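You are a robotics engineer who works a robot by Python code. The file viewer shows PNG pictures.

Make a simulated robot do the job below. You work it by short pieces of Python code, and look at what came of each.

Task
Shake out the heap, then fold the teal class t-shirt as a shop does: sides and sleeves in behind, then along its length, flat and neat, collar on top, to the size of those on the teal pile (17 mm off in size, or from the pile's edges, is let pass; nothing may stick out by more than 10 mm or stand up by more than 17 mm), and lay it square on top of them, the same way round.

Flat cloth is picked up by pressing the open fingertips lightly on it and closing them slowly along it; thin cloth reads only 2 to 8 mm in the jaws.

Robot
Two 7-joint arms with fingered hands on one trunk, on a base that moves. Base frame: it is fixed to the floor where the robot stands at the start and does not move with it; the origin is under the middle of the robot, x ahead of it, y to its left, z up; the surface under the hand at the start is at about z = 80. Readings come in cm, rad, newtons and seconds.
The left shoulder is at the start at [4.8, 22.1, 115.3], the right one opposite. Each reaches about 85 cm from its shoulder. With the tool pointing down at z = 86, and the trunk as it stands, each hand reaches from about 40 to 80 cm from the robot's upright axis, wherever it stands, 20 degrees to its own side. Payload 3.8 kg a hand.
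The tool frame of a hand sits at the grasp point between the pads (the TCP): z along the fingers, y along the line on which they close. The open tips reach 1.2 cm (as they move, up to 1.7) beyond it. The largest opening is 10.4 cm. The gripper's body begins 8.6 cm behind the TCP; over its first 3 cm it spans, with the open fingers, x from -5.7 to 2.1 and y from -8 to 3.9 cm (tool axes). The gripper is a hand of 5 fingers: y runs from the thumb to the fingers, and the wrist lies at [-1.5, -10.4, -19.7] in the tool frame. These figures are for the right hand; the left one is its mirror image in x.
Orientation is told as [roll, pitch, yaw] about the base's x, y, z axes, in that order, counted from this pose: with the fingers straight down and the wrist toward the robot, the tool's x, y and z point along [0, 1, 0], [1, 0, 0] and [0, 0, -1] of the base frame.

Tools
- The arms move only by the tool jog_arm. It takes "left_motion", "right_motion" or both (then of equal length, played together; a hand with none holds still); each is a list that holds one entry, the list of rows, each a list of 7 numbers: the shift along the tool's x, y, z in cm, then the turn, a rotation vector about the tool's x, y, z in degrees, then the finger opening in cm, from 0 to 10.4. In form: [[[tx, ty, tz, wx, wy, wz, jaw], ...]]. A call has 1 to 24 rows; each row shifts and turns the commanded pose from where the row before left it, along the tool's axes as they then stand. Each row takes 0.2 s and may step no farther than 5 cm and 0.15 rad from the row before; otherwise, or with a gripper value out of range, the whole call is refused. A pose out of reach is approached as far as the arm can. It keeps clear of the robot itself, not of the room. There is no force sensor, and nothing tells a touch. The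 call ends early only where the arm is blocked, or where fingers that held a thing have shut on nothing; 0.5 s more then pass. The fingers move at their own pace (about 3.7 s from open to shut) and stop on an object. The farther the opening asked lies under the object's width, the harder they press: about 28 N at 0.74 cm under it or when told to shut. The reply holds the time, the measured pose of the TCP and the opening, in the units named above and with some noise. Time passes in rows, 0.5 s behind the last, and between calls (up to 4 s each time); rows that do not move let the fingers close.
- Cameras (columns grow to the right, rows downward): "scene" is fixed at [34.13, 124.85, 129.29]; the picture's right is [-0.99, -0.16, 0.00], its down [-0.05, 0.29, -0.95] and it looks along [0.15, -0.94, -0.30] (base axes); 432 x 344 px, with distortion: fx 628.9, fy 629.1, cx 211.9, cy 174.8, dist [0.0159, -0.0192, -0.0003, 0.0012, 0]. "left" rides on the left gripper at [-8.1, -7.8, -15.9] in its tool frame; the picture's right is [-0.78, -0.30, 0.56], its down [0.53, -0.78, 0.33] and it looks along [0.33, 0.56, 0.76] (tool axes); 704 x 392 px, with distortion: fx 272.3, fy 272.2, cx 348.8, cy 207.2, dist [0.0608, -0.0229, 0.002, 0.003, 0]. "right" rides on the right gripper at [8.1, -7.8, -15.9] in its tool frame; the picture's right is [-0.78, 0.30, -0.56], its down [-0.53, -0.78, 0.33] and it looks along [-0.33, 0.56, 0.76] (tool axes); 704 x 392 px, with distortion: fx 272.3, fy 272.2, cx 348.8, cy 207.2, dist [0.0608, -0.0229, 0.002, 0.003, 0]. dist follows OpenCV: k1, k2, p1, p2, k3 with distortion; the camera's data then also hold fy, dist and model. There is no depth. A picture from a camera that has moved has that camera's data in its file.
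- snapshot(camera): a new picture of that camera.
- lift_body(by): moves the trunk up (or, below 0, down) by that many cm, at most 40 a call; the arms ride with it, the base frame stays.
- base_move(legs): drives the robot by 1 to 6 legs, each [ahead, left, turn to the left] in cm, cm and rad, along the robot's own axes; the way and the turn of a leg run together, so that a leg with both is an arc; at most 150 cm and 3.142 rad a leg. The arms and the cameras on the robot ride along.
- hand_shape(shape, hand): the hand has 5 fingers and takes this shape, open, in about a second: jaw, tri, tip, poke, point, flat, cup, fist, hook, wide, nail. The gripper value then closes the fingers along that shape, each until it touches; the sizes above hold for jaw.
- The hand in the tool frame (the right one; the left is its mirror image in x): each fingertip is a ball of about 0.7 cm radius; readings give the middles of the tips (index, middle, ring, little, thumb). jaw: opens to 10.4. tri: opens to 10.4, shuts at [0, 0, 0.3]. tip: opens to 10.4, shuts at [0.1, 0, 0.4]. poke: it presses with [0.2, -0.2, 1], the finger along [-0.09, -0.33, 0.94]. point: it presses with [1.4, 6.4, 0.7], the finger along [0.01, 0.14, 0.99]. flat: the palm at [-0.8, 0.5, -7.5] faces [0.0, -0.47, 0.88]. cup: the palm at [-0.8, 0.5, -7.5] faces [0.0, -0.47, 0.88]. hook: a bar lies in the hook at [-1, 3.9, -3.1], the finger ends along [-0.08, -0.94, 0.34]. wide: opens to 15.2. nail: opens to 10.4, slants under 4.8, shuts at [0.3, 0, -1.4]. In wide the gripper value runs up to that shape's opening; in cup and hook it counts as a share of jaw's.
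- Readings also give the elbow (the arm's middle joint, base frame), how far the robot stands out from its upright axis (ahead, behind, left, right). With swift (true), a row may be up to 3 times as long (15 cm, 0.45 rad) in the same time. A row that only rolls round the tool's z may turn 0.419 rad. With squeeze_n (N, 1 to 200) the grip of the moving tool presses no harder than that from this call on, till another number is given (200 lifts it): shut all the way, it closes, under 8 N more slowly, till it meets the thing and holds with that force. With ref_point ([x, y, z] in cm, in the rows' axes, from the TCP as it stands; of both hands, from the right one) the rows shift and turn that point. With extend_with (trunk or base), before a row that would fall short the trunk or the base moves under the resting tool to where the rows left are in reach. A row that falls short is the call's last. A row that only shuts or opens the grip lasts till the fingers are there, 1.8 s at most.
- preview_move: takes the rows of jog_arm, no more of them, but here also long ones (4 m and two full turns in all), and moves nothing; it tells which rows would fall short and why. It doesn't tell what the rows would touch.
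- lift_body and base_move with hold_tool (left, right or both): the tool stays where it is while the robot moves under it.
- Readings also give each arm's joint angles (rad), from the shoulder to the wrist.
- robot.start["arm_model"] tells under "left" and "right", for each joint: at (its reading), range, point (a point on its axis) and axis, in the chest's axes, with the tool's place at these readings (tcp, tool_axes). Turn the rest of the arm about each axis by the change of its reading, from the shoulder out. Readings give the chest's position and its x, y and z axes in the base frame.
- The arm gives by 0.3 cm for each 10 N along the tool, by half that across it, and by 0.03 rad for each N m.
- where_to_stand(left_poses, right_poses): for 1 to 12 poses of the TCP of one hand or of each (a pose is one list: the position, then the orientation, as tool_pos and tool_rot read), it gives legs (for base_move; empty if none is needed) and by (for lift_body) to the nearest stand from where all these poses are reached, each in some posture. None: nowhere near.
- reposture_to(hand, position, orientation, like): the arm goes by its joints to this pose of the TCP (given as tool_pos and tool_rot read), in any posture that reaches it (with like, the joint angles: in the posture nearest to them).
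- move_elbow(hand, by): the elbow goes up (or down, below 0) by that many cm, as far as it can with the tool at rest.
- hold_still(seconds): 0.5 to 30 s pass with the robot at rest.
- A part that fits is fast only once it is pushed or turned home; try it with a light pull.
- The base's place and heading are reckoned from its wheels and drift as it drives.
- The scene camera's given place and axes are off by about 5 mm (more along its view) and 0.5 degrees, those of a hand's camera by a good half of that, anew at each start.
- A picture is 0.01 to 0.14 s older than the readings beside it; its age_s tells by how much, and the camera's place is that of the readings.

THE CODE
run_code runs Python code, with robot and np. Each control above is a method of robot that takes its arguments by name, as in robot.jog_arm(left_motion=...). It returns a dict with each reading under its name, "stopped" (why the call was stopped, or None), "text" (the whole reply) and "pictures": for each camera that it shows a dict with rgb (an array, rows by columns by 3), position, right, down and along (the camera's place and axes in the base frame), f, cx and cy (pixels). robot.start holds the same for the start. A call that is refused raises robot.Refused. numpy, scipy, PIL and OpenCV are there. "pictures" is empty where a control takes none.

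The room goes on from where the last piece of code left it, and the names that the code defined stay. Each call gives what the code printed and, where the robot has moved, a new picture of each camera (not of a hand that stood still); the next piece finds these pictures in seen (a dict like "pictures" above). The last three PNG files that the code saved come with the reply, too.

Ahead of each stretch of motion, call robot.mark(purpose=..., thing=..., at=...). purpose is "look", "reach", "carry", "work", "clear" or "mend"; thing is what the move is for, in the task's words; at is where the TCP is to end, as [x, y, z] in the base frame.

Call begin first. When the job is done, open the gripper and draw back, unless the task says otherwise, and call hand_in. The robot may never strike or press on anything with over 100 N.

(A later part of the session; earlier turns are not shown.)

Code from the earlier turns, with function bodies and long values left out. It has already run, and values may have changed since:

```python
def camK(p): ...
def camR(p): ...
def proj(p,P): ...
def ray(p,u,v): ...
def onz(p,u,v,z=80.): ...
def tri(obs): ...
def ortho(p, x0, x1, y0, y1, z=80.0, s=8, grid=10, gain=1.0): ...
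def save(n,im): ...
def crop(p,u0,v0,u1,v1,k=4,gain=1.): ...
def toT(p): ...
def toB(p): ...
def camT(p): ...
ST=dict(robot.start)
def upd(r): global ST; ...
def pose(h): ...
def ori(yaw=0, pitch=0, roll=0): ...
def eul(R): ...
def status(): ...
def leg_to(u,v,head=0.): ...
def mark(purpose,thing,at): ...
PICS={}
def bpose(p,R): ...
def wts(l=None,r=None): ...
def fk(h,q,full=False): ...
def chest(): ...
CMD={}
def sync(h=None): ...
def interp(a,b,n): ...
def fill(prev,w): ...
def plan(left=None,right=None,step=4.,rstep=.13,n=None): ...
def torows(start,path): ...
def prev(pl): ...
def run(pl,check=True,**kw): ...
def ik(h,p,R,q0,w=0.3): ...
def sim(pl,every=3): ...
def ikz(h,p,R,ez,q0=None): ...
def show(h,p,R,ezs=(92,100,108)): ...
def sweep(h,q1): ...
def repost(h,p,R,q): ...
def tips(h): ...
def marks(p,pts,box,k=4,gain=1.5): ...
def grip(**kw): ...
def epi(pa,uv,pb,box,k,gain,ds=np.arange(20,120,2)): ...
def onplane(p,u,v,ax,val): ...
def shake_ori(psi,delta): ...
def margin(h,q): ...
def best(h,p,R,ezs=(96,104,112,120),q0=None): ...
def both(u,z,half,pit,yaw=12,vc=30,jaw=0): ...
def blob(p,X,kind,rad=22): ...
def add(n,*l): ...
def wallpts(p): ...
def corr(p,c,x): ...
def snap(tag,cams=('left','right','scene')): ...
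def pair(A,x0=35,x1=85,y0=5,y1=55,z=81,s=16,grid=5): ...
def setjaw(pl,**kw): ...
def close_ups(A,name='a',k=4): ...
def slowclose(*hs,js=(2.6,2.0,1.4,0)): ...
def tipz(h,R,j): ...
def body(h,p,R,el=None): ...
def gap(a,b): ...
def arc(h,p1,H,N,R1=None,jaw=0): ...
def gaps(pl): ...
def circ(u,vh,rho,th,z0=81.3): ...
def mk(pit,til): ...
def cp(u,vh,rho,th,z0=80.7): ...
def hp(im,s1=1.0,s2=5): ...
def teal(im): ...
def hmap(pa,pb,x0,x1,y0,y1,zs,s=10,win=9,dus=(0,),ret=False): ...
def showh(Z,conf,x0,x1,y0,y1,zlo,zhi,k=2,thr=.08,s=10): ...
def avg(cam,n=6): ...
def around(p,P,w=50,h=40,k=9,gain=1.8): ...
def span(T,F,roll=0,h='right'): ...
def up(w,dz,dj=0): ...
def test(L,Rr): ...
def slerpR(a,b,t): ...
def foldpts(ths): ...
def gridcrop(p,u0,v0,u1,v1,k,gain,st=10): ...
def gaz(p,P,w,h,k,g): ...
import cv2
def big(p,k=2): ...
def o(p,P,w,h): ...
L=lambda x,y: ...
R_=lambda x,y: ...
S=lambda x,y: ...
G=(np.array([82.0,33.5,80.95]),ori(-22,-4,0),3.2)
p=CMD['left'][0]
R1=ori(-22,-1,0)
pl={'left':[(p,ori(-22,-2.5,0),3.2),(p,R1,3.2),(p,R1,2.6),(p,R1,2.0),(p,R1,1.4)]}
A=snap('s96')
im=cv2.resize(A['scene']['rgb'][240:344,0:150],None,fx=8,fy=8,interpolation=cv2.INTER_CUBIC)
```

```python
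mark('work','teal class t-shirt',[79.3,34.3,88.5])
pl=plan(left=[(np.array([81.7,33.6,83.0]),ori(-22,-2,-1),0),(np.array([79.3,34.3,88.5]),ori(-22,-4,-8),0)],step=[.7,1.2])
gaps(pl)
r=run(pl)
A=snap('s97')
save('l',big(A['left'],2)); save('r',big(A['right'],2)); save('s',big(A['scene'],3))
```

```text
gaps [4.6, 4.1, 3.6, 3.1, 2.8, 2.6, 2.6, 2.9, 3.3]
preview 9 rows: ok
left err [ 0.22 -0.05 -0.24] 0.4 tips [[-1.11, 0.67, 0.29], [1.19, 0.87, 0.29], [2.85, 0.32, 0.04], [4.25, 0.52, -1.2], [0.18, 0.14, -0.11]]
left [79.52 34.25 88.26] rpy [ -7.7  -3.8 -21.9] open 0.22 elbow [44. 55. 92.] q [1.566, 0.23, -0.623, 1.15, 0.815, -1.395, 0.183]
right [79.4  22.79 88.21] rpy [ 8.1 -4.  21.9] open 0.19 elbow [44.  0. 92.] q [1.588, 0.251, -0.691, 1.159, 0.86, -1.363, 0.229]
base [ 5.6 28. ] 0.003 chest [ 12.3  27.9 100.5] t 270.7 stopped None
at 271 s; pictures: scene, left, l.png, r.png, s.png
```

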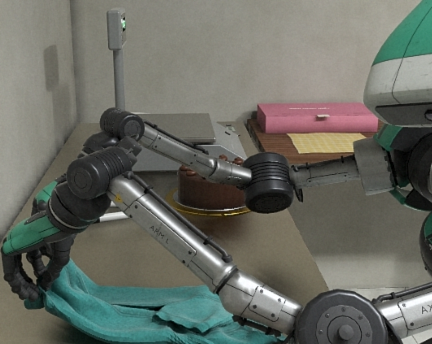

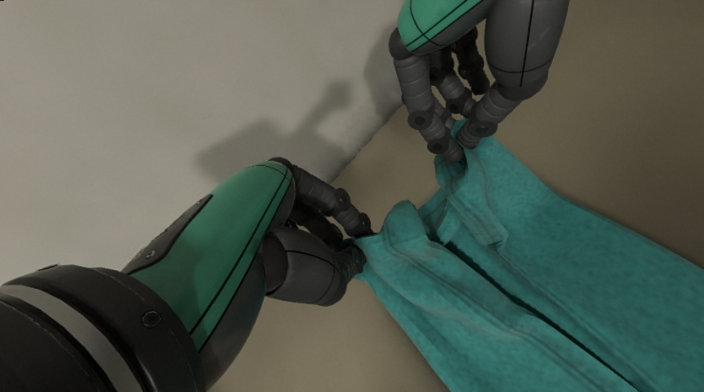

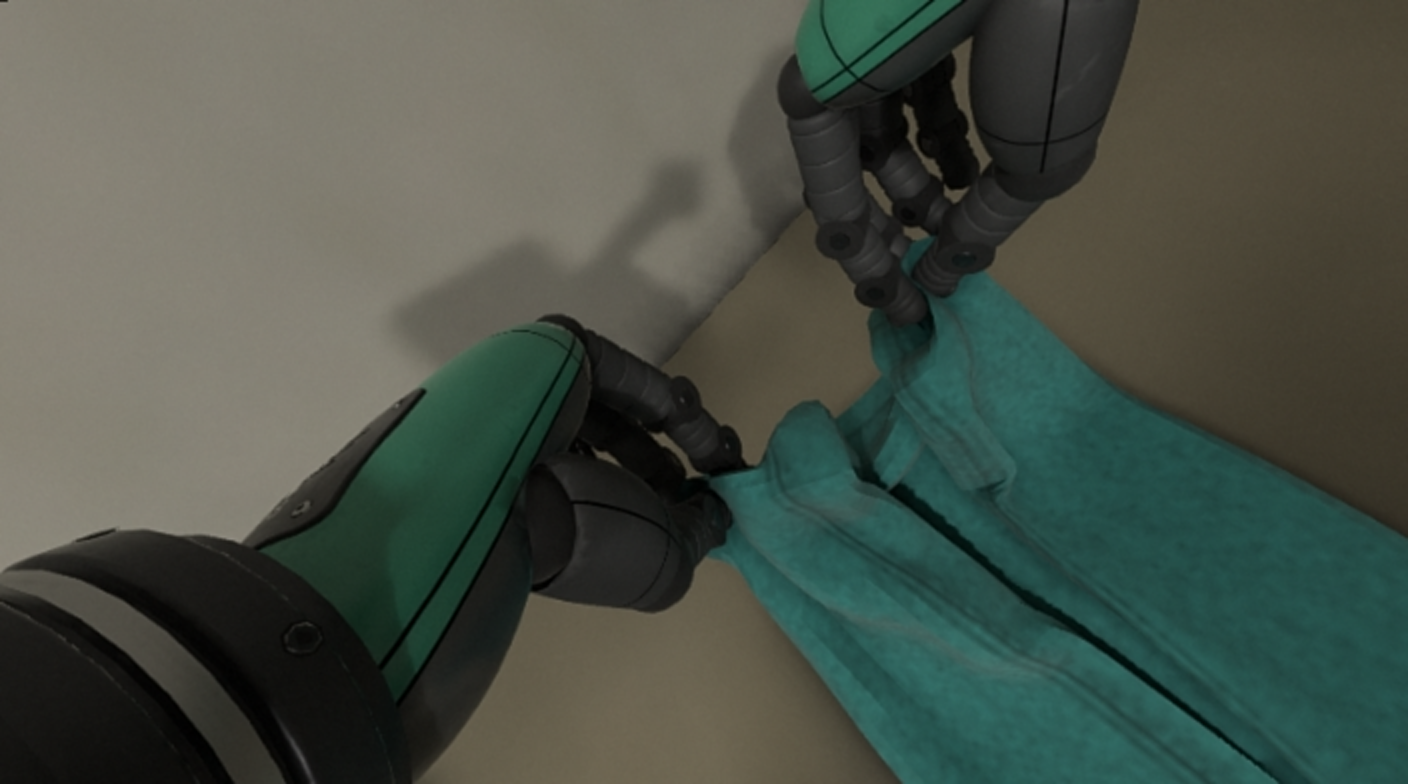

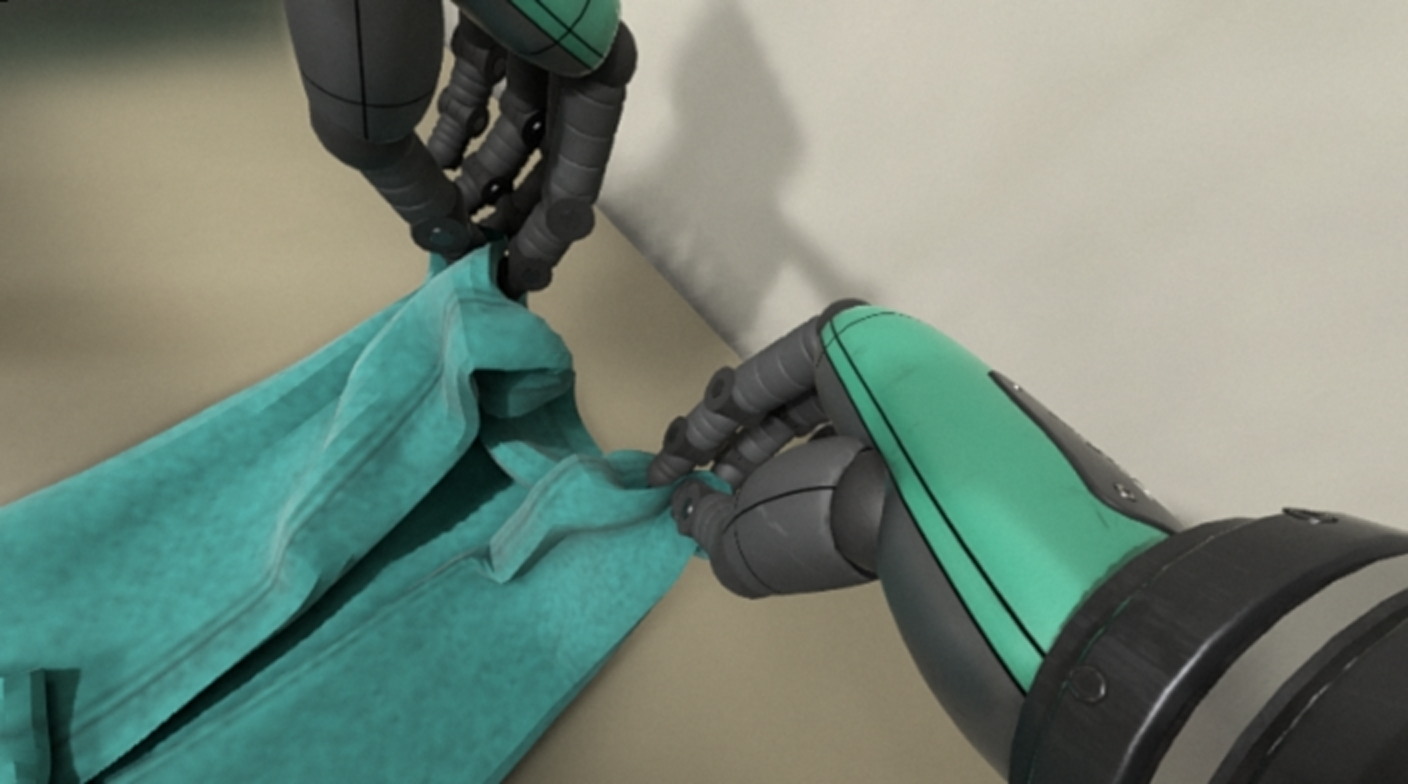

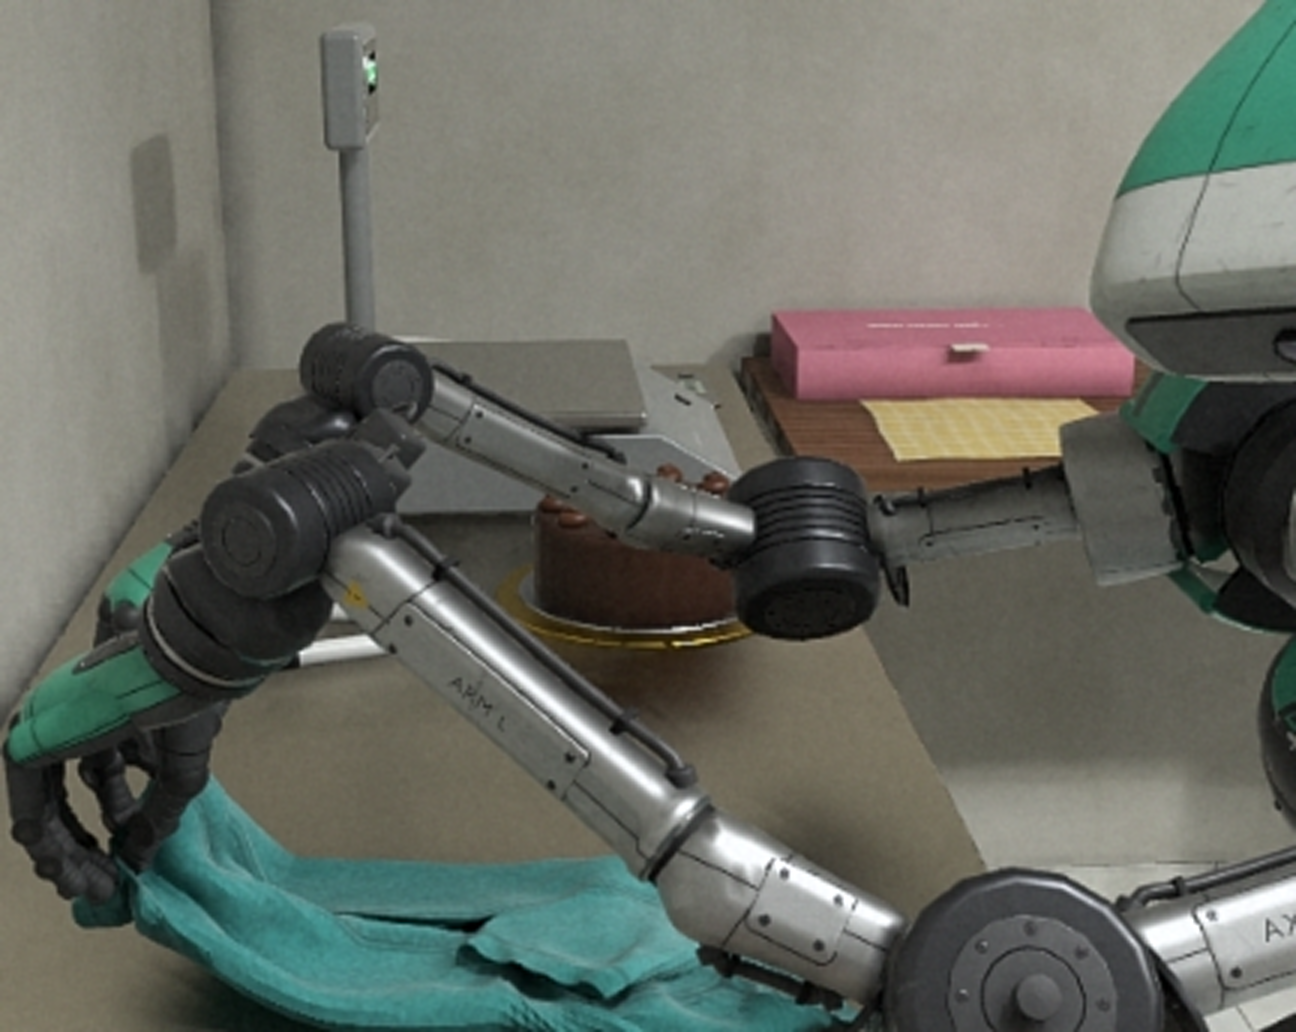

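```python
B={c:avg(c,6) for c in ('left','right','scene')}
PICS['s97a']=B
s0=PICS['s87']['scene']; s1=B['scene']
def sc(p,k=5): return gridcrop(p,0,230,330,344,k,1.4,20)
save('s',np.vstack([sc(s0),sc(s1)]))
# emulate trunk +12
for dz in (8,12,15):
  for h in ('left','right'):
    q=np.array(ST[h+'_joint angles']); p,R,_=CMD[h]
    for t in np.linspace(0,dz,6): q,e,pts=ik(h,p-[0,0,t],R,q,.1)
    print(dz,h,q.round(2),round(e,2),(pts[3]+[0,0,dz]).round(0))
print([ (j['range']) for j in robot.start['arm_model']['left']['joints']] if 'joints' in robot.start['arm_model']['left'] else robot.start['arm_model']['left'].keys())
```

```text
8 left [ 1.41  0.26 -0.64  1.2   0.79 -1.27  0.17] 0.0 [42. 56. 95.]
8 right [ 1.44  0.28 -0.72  1.2   0.82 -1.24  0.22] 0.0 [43. -0. 96.]
12 left [ 1.35  0.27 -0.66  1.19  0.77 -1.2   0.16] 0.0 [41. 56. 98.]
12 right [ 1.38  0.28 -0.74  1.19  0.8  -1.17  0.21] 0.0 [42. -0. 98.]
15 left [ 1.3   0.26 -0.67  1.17  0.76 -1.14  0.14] 0.0 [ 41.  56. 100.]
15 right [ 1.34  0.28 -0.75  1.17  0.79 -1.11  0.2 ] 0.0 [ 41.  -0. 100.]
dict_keys(['at', 'range', 'point', 'axis', 'slides', 'tcp', 'tool_axes'])
at 271 s; pictures: s.png
```

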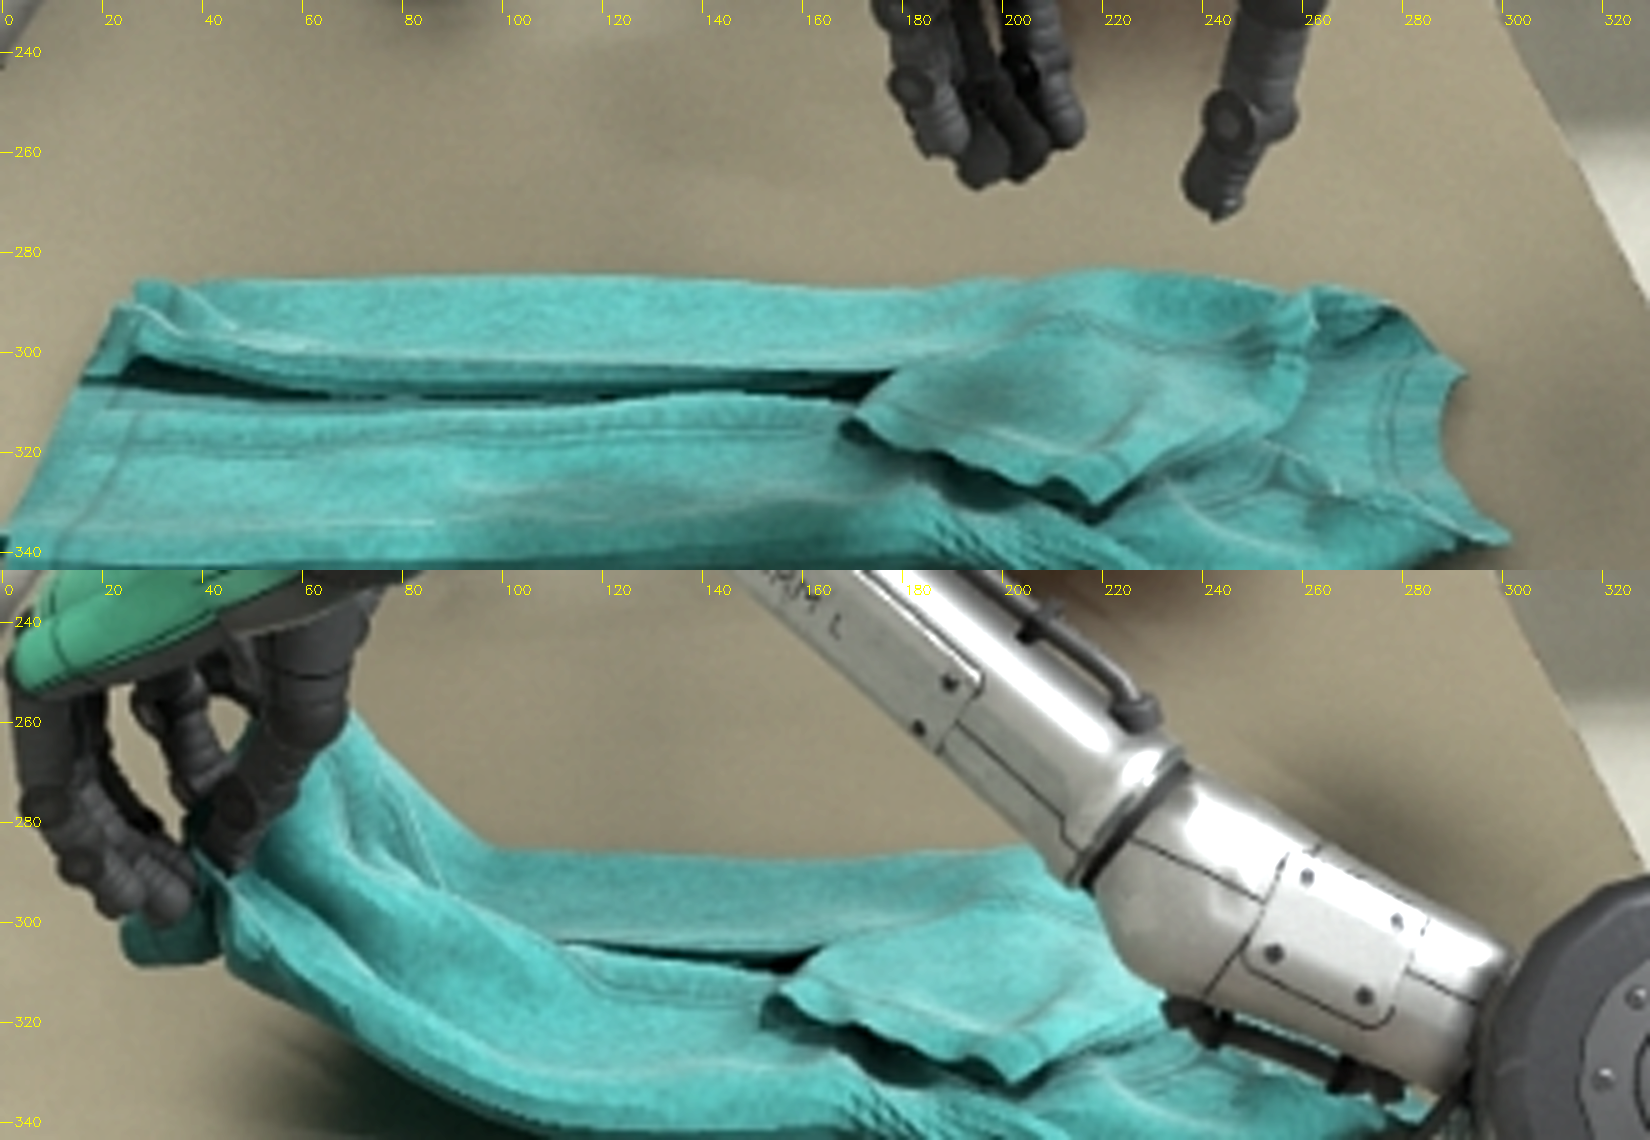

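```python
mark('work','teal class t-shirt',[79.3,28.5,88.5])
old={h:CMD[h] for h in CMD}
r=upd(robot.lift_body(by=13,hold_tool='both')); print(r['stopped']); sync(); status()
print(CMD['left'][0],CMD['left'][2],CMD['right'][0],CMD['right'][2])
B={c:avg(c,4) for c in ('left','right','scene')}
PICS['s98']=B
save('s',np.vstack([sc(s0),sc(B['scene'])]))
save('l',big(B['left'],2)); save('r',big(B['right'],2))
```

```text
None
left [79.48 34.29 88.11] rpy [ -7.7  -3.7 -21.6] open 0.22 elbow [ 38.  51. 105.] q [1.316, 0.101, -0.698, 0.675, 0.845, -0.99, -0.052]
right [79.37 22.75 88.09] rpy [ 8.1 -4.  21.9] open 0.19 elbow [ 39.   5. 105.] q [1.33, 0.115, -0.778, 0.684, 0.906, -0.965, -0.014]
base [ 5.6 28. ] 0.003 chest [  6.7  27.9 114.9] t 273.4 stopped None
[79.48266863 34.2930895  88.11      ] 0.0 [79.37274224 22.75061073 88.09      ] 0.0
at 273 s; pictures: scene, s.png, l.png, r.png
```

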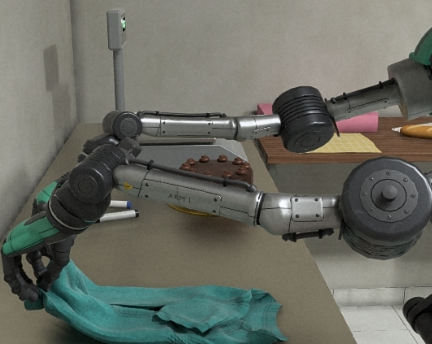

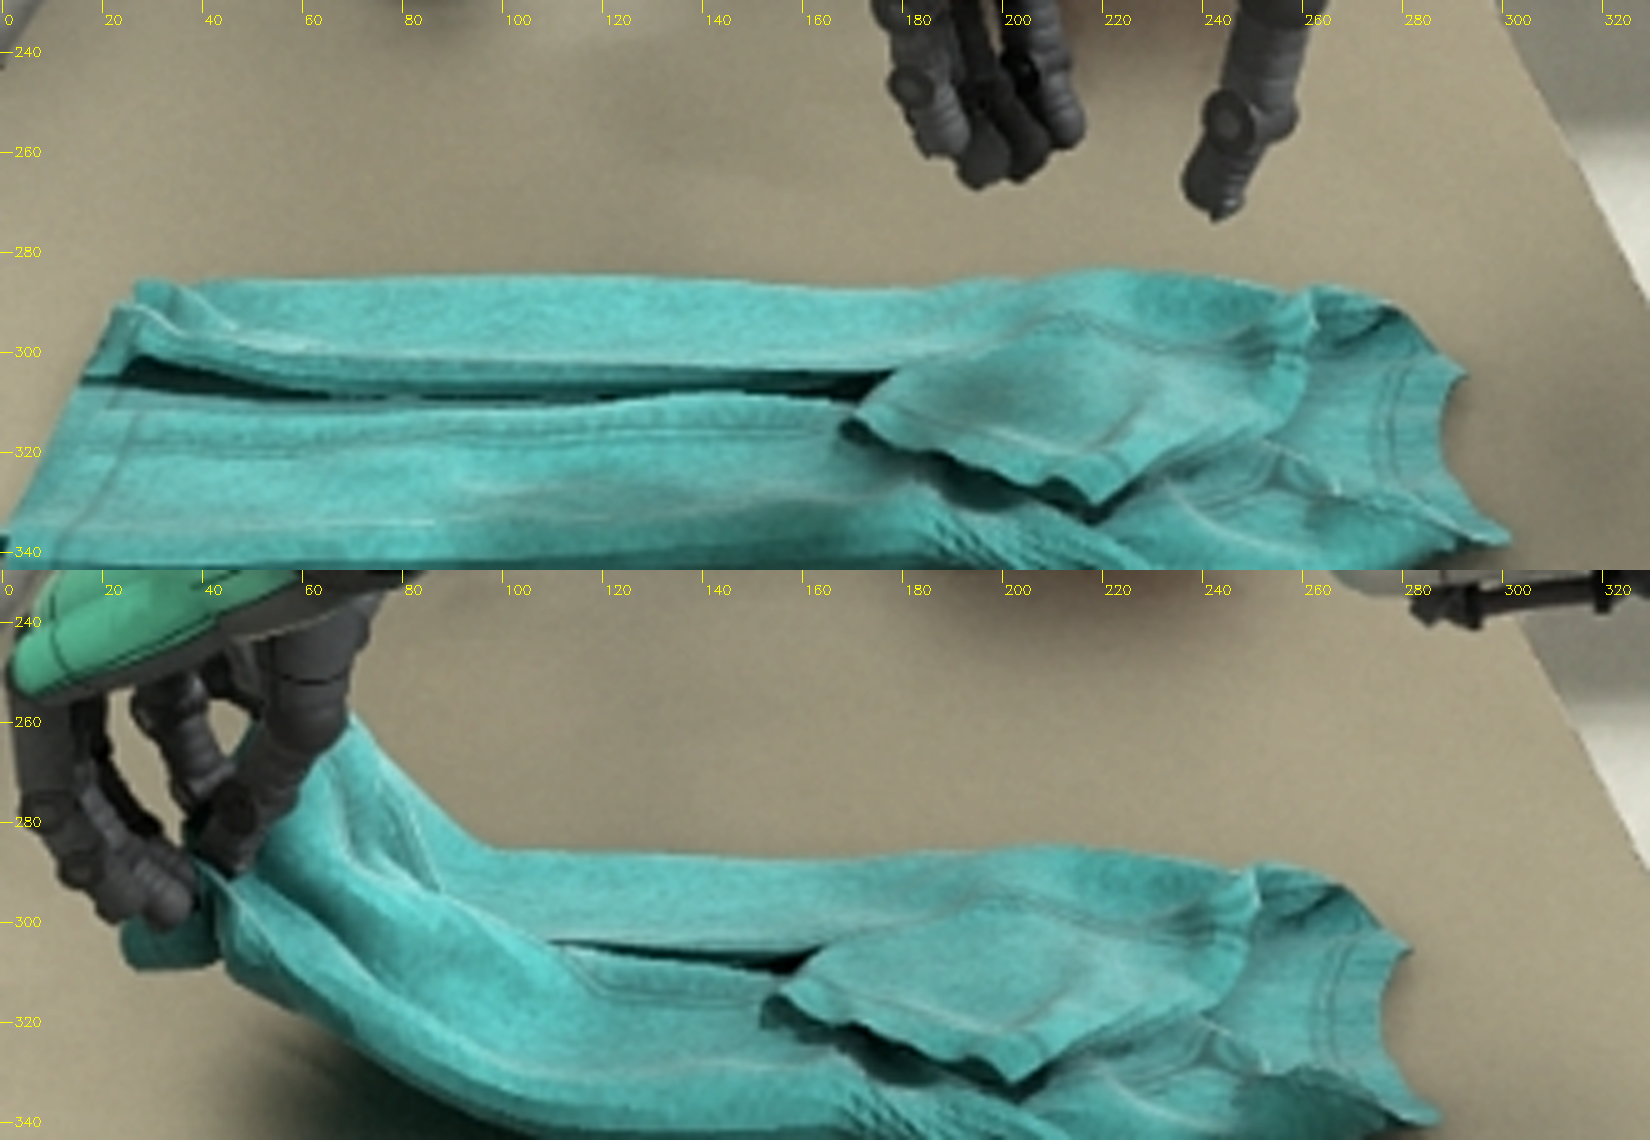

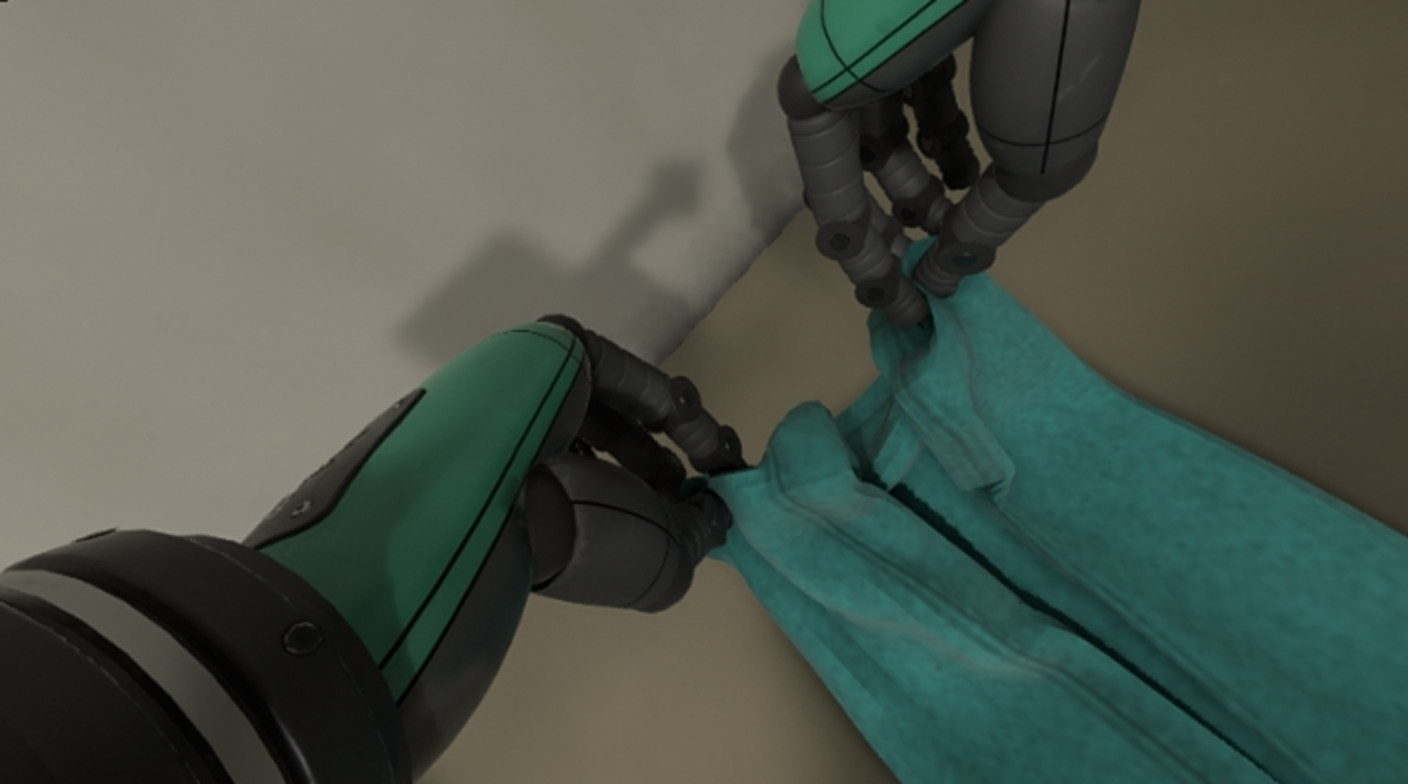

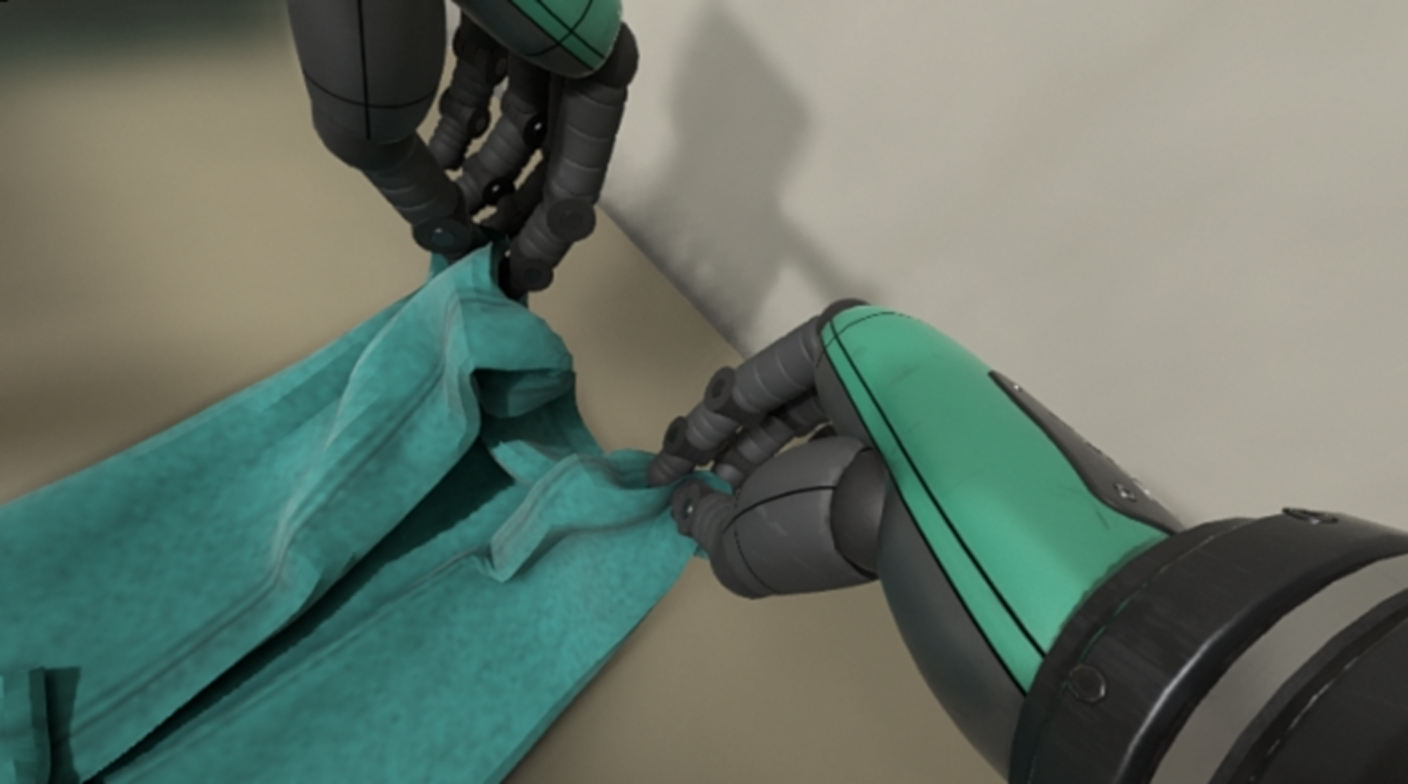

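```python
LP=[(75.8,90.8,(.35,.94),-4,0),(72,93,(.15,.99),-5,.1),(68,94.6,(0,1),-7,.3),(63.5,94.5,(-.3,.95),-10,.6)]
wl=[];wr=[]
for i,(u,z,t,pit,dv) in enumerate(LP):
    d=2.2*min(1,(i+1)/2)
    wl.append((np.array([u,34.55+dv,z]),ori(-22,pit,-8),0))
    wr.append((np.array([u+d*t[0],22.5+dv,z+d*t[1]]),ori(22,pit,8),0))
pl=plan(left=wl,right=wr,step=1.6)
gaps(pl)
mark('work','teal class t-shirt',[63,29,95.5])
r=run(pl)
B={c:avg(c,4) for c in ('left','right','scene')}
PICS['s99']=B
save('s',gridcrop(B['scene'],0,170,330,344,5,1.4,20))
save('l',gain_(B['left']) if 'gain_' in globals() else np.clip(big(B['left'],2)*1.7,0,255).astype(np.uint8)); save('r',np.clip(big(B['right'],2)*1.3,0,255).astype(np.uint8))
```

```text
gaps [3.3, 3.4, 3.6, 3.9, 3.9, 4.0, 4.2, 4.3, 4.4, 4.6, 4.7, 4.8, 5.0, 5.2, 5.3]
preview 15 rows: ok
left err [-0.06  0.05  0.11] 0.2 tips [[-1.11, 0.67, 0.29], [1.19, 0.87, 0.29], [2.85, 0.32, 0.04], [4.25, 0.52, -1.2], [0.18, 0.14, -0.11]]
right err [-0.05  0.09  0.09] 0.3 tips [[0.94, 0.8, 0.4], [-1.14, 1.19, 0.52], [-2.66, 0.35, 0.0], [-4.28, 0.51, -1.2], [-0.19, 0.26, -0.1]]
left [63.44 35.2  94.61] rpy [ -8.  -10.1 -22.2] open 0.22 elbow [30. 63. 97.] q [0.894, 0.529, -0.613, 1.845, 0.74, -1.286, 0.412]
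right [62.79 23.19 96.68] rpy [  7.9 -10.   21.7] open 0.19 elbow [32. -8. 99.] q [1.018, 0.552, -0.737, 1.864, 0.759, -1.299, 0.546]
base [ 5.6 28. ] 0.003 chest [  6.7  27.9 114.9] t 276.9 stopped None
at 277 s; pictures: scene, right, left, s.png, l.png, r.png
```

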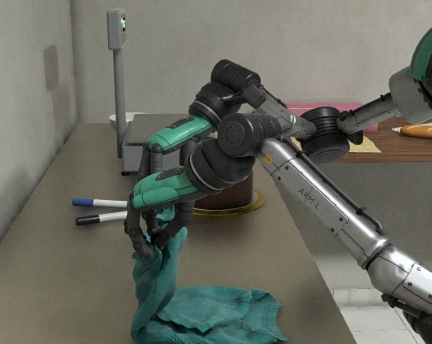

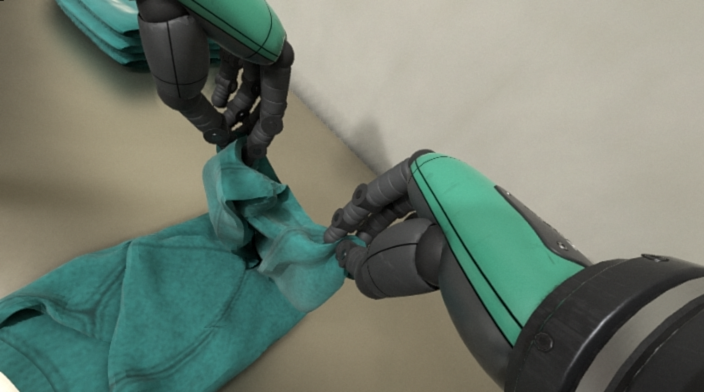

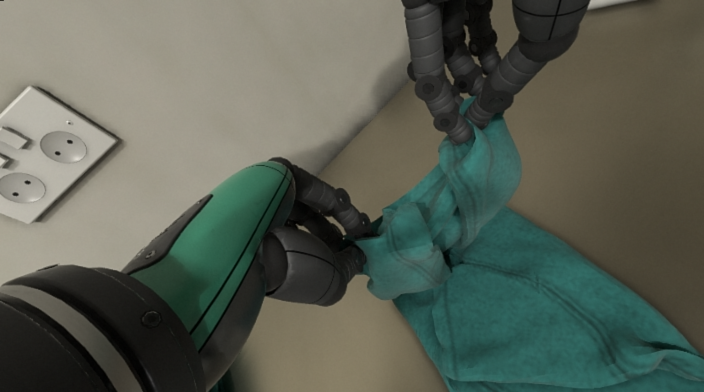

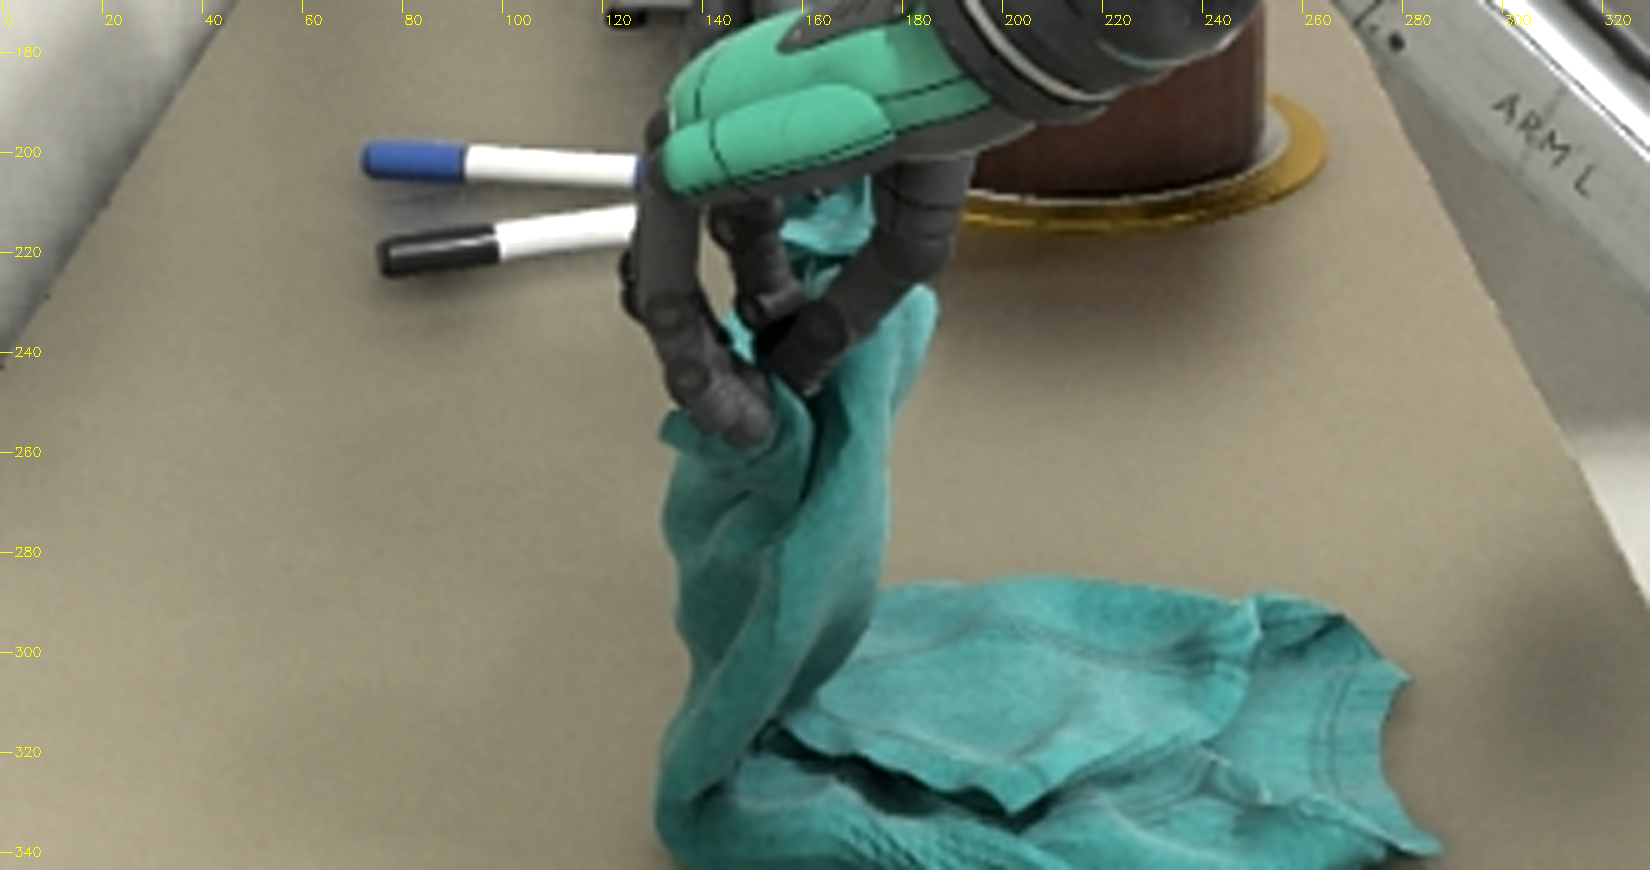

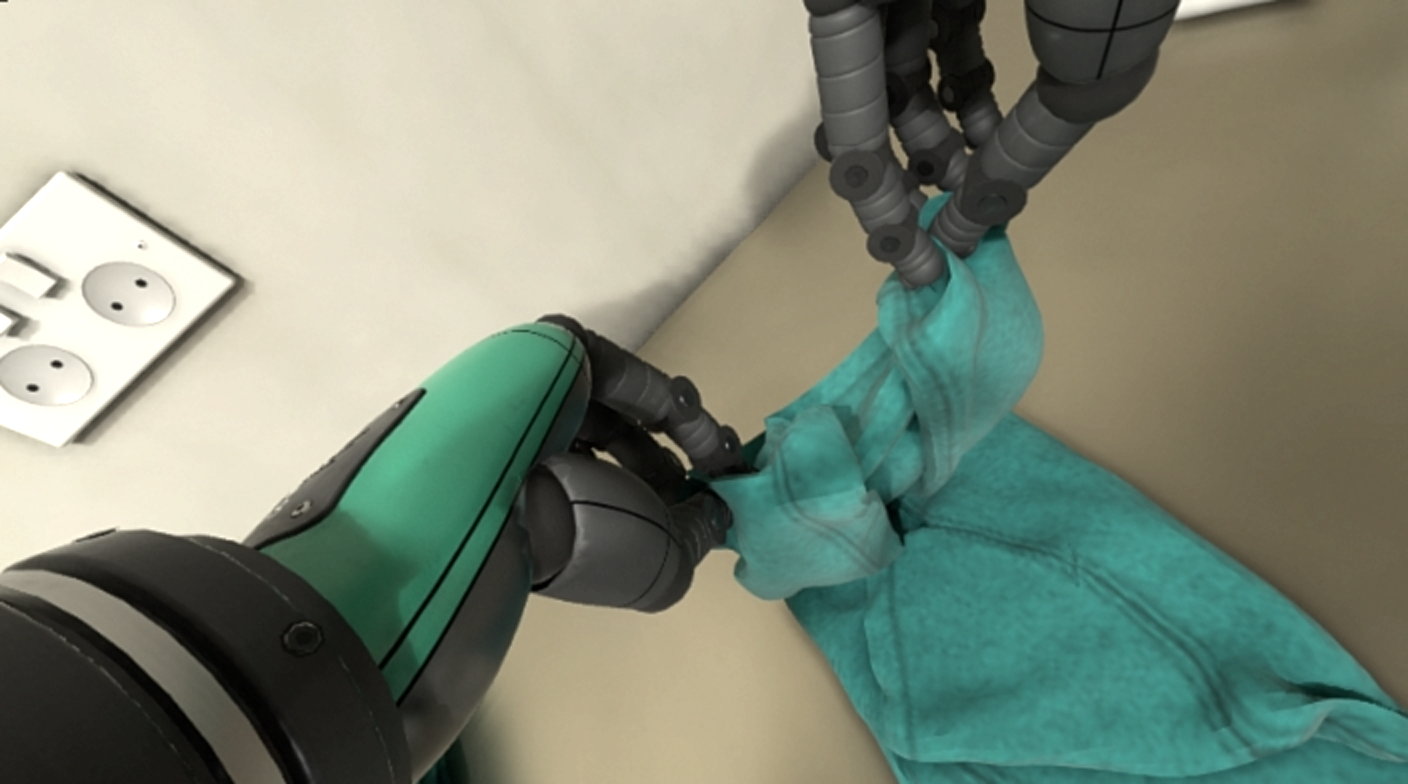

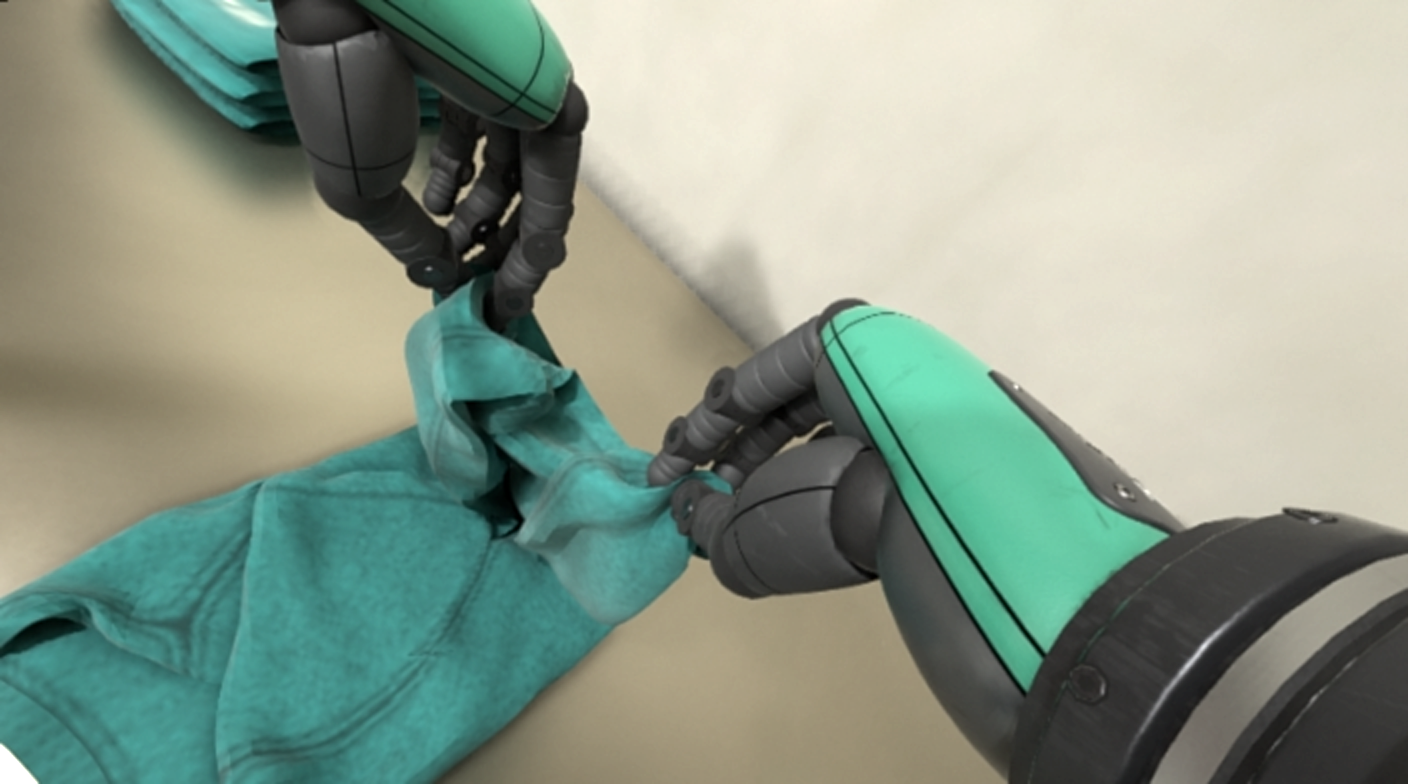

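```python
s=B['scene']
for nm,(x,y,z) in {'fold':(130.5,332,82),'hornR':(282,305.5,80.4),'hornL':(288,339.5,80.4),'collar':(275.5,320,80.4)}.items(): print(nm,onz(s,x,y,z).round(1))
save('p',pair(B,42,72,16,44,81.5,28,1))
```

```text
fold [67.9 35.9 82. ]
hornR [44.9 26.8 80.4]
hornL [45.7 36.5 80.4]
collar [46.6 31.1 80.4]
at 277 s; pictures: p.png
```

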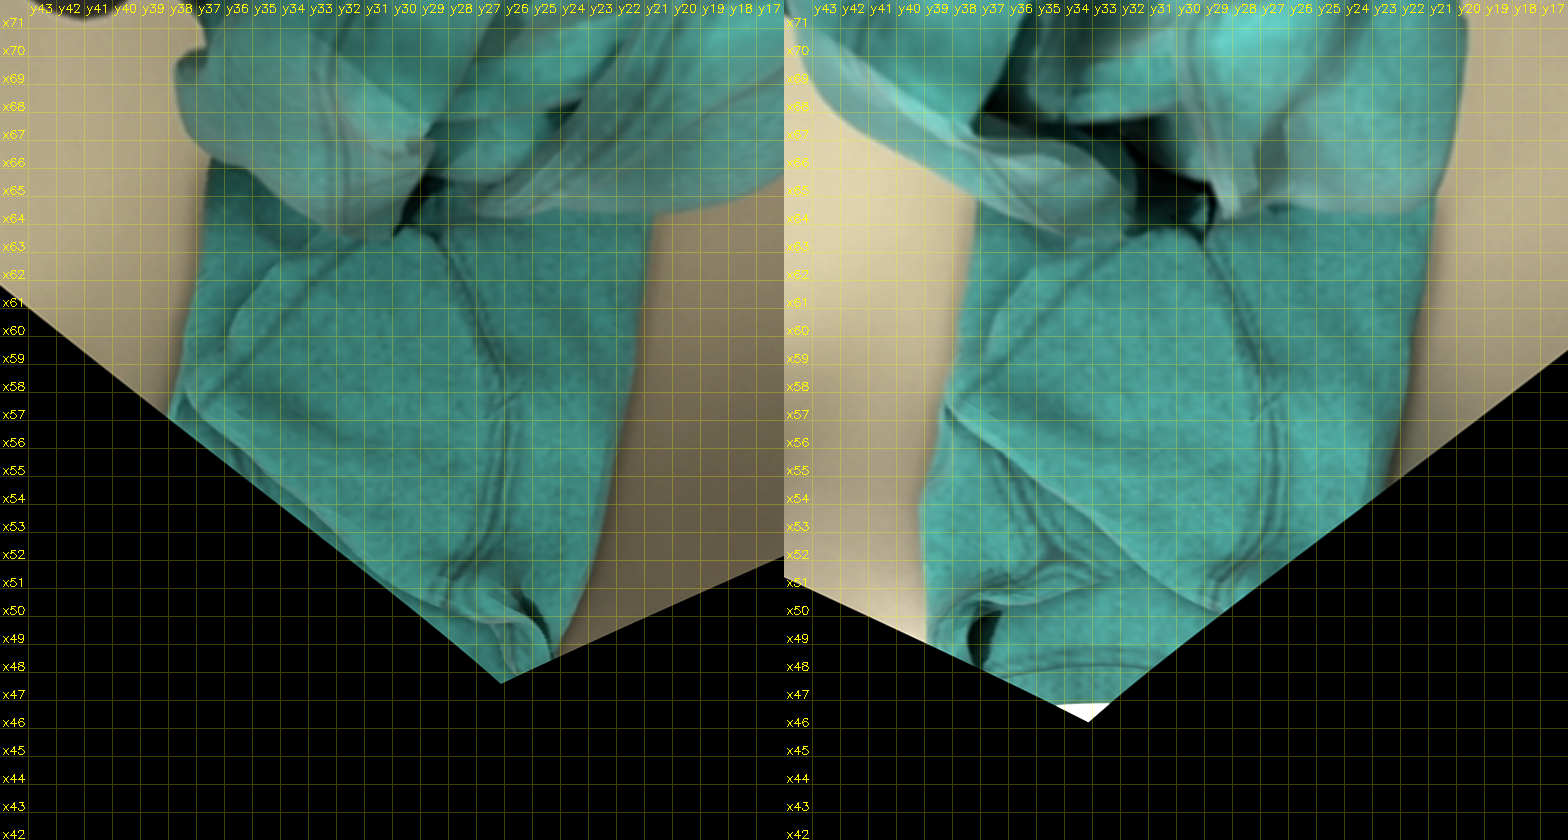

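```python
def down(LP,d=2.2):
    wl=[];wr=[]
    for (u,z,t,pit,dv) in LP:
        wl.append((np.array([u,34.7+dv,z]),ori(-22,pit,-8),0))
        wr.append((np.array([u+d*t[0],22.3+dv,z+d*t[1]]),ori(22,pit,8),0))
    return wl,wr
for pe in (-25,-35,-45):
    LP=[(59.5,92.6,(-.55,.83),-10+(pe+10)*.45,1.0),(56.3,89.8,(-.8,.6),-10+(pe+10)*.8,1.4),(54.2,86.8,(-.93,.37),pe,1.7),(52.5,84,(-1,0),pe,1.9)]
    wl,wr=down(LP); pl=plan(left=wl,right=wr,step=1.6); print(pe); prev(pl); gaps(pl); sim(pl,20)
```

```text
-25
preview 14 rows: ok
gaps [5.7, 6.1, 6.6, 7.0, 7.2, 7.4, 7.7, 7.9, 8.1, 8.2, 8.4, 8.4, 8.4, 8.4]
left 13 [52. 37. 84.] e0.00 [ 0.18  0.77 -0.51  2.25  0.3  -0.75  0.58] elb [14. 69. 93.] wr [38. 47. 97.]
right 13 [50. 24. 84.] e0.00 [ 0.34  0.78 -0.78  2.29  0.06 -0.84  0.85] elb [ 17. -13.  93.] wr [36. 14. 97.]
-35
preview 14 rows: ok
gaps [6.0, 6.6, 7.2, 7.8, 8.1, 8.5, 8.6, 8.6, 8.6, 8.6, 8.6, 8.6, 8.6, 8.6]
left 13 [52. 37. 84.] e0.00 [ 0.    0.71 -0.42  2.23  0.15 -0.51  0.56] elb [10. 68. 91.] wr [36. 48. 94.]
right 13 [50. 24. 84.] e0.00 [ 0.13  0.73 -0.68  2.27 -0.19 -0.62  0.89] elb [ 13. -12.  91.] wr [34. 13. 94.]
-45
preview 14 rows: ok
gaps [6.2, 7.0, 7.8, 8.5, 8.6, 8.6, 8.6, 8.7, 8.7, 8.7, 8.7, 8.7, 8.7, 8.7]
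left 13 [52. 37. 84.] e0.00 [-0.13  0.6  -0.35  2.18  0.05 -0.25  0.49] elb [ 7. 66. 90.] wr [35. 48. 90.]
right 13 [50. 24. 84.] e0.00 [-0.09  0.58 -0.53  2.22 -0.41 -0.35  0.87] elb [ 7. -9. 89.] wr [32. 12. 90.]
at 281 s; pictures: scene
```

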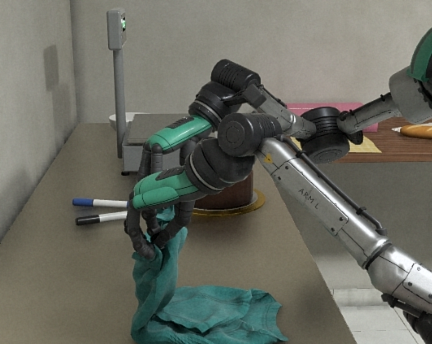

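```python
pe=-35
LP=[(59.3,92.8,(-.55,.83),-21,1.0),(55.8,89.8,(-.8,.6),-30,1.4)]
wl,wr=down(LP); pl=plan(left=wl,right=wr,step=1.4)
mark('work','teal class t-shirt',[55,30,90.5])
r=run(pl)
B={c:avg(c,4) for c in ('left','right','scene')}
PICS['s100']=B
save('s',gridcrop(B['scene'],60,200,330,344,6,1.4,20))
save('l',np.clip(big(B['left'],2)*1.7,0,255).astype(np.uint8)); save('r',np.clip(big(B['right'],2)*1.3,0,255).astype(np.uint8))
```

```text
preview 8 rows: ok
left err [0.04 0.12 0.1 ] 0.4 tips [[-1.11, 0.67, 0.29], [1.19, 0.87, 0.29], [2.85, 0.32, 0.04], [4.25, 0.52, -1.2], [0.18, 0.14, -0.11]]
right err [0.04 0.07 0.09] 0.4 tips [[0.94, 0.8, 0.4], [-1.14, 1.19, 0.52], [-2.66, 0.35, 0.0], [-4.28, 0.51, -1.2], [-0.19, 0.26, -0.1]]
left [55.84 36.22 89.9 ] rpy [ -8.  -30.2 -22.3] open 0.22 elbow [17. 69. 93.] q [0.321, 0.761, -0.494, 2.244, 0.377, -0.773, 0.564]
right [54.08 23.77 91.21] rpy [  7.9 -29.8  21.7] open 0.19 elbow [ 20. -13.  94.] q [0.478, 0.77, -0.705, 2.306, 0.206, -0.897, 0.798]
base [ 5.6 28. ] 0.003 chest [  6.7  27.9 114.9] t 284.1 stopped None
at 284 s; pictures: scene, right, left, s.png, l.png, r.png
```

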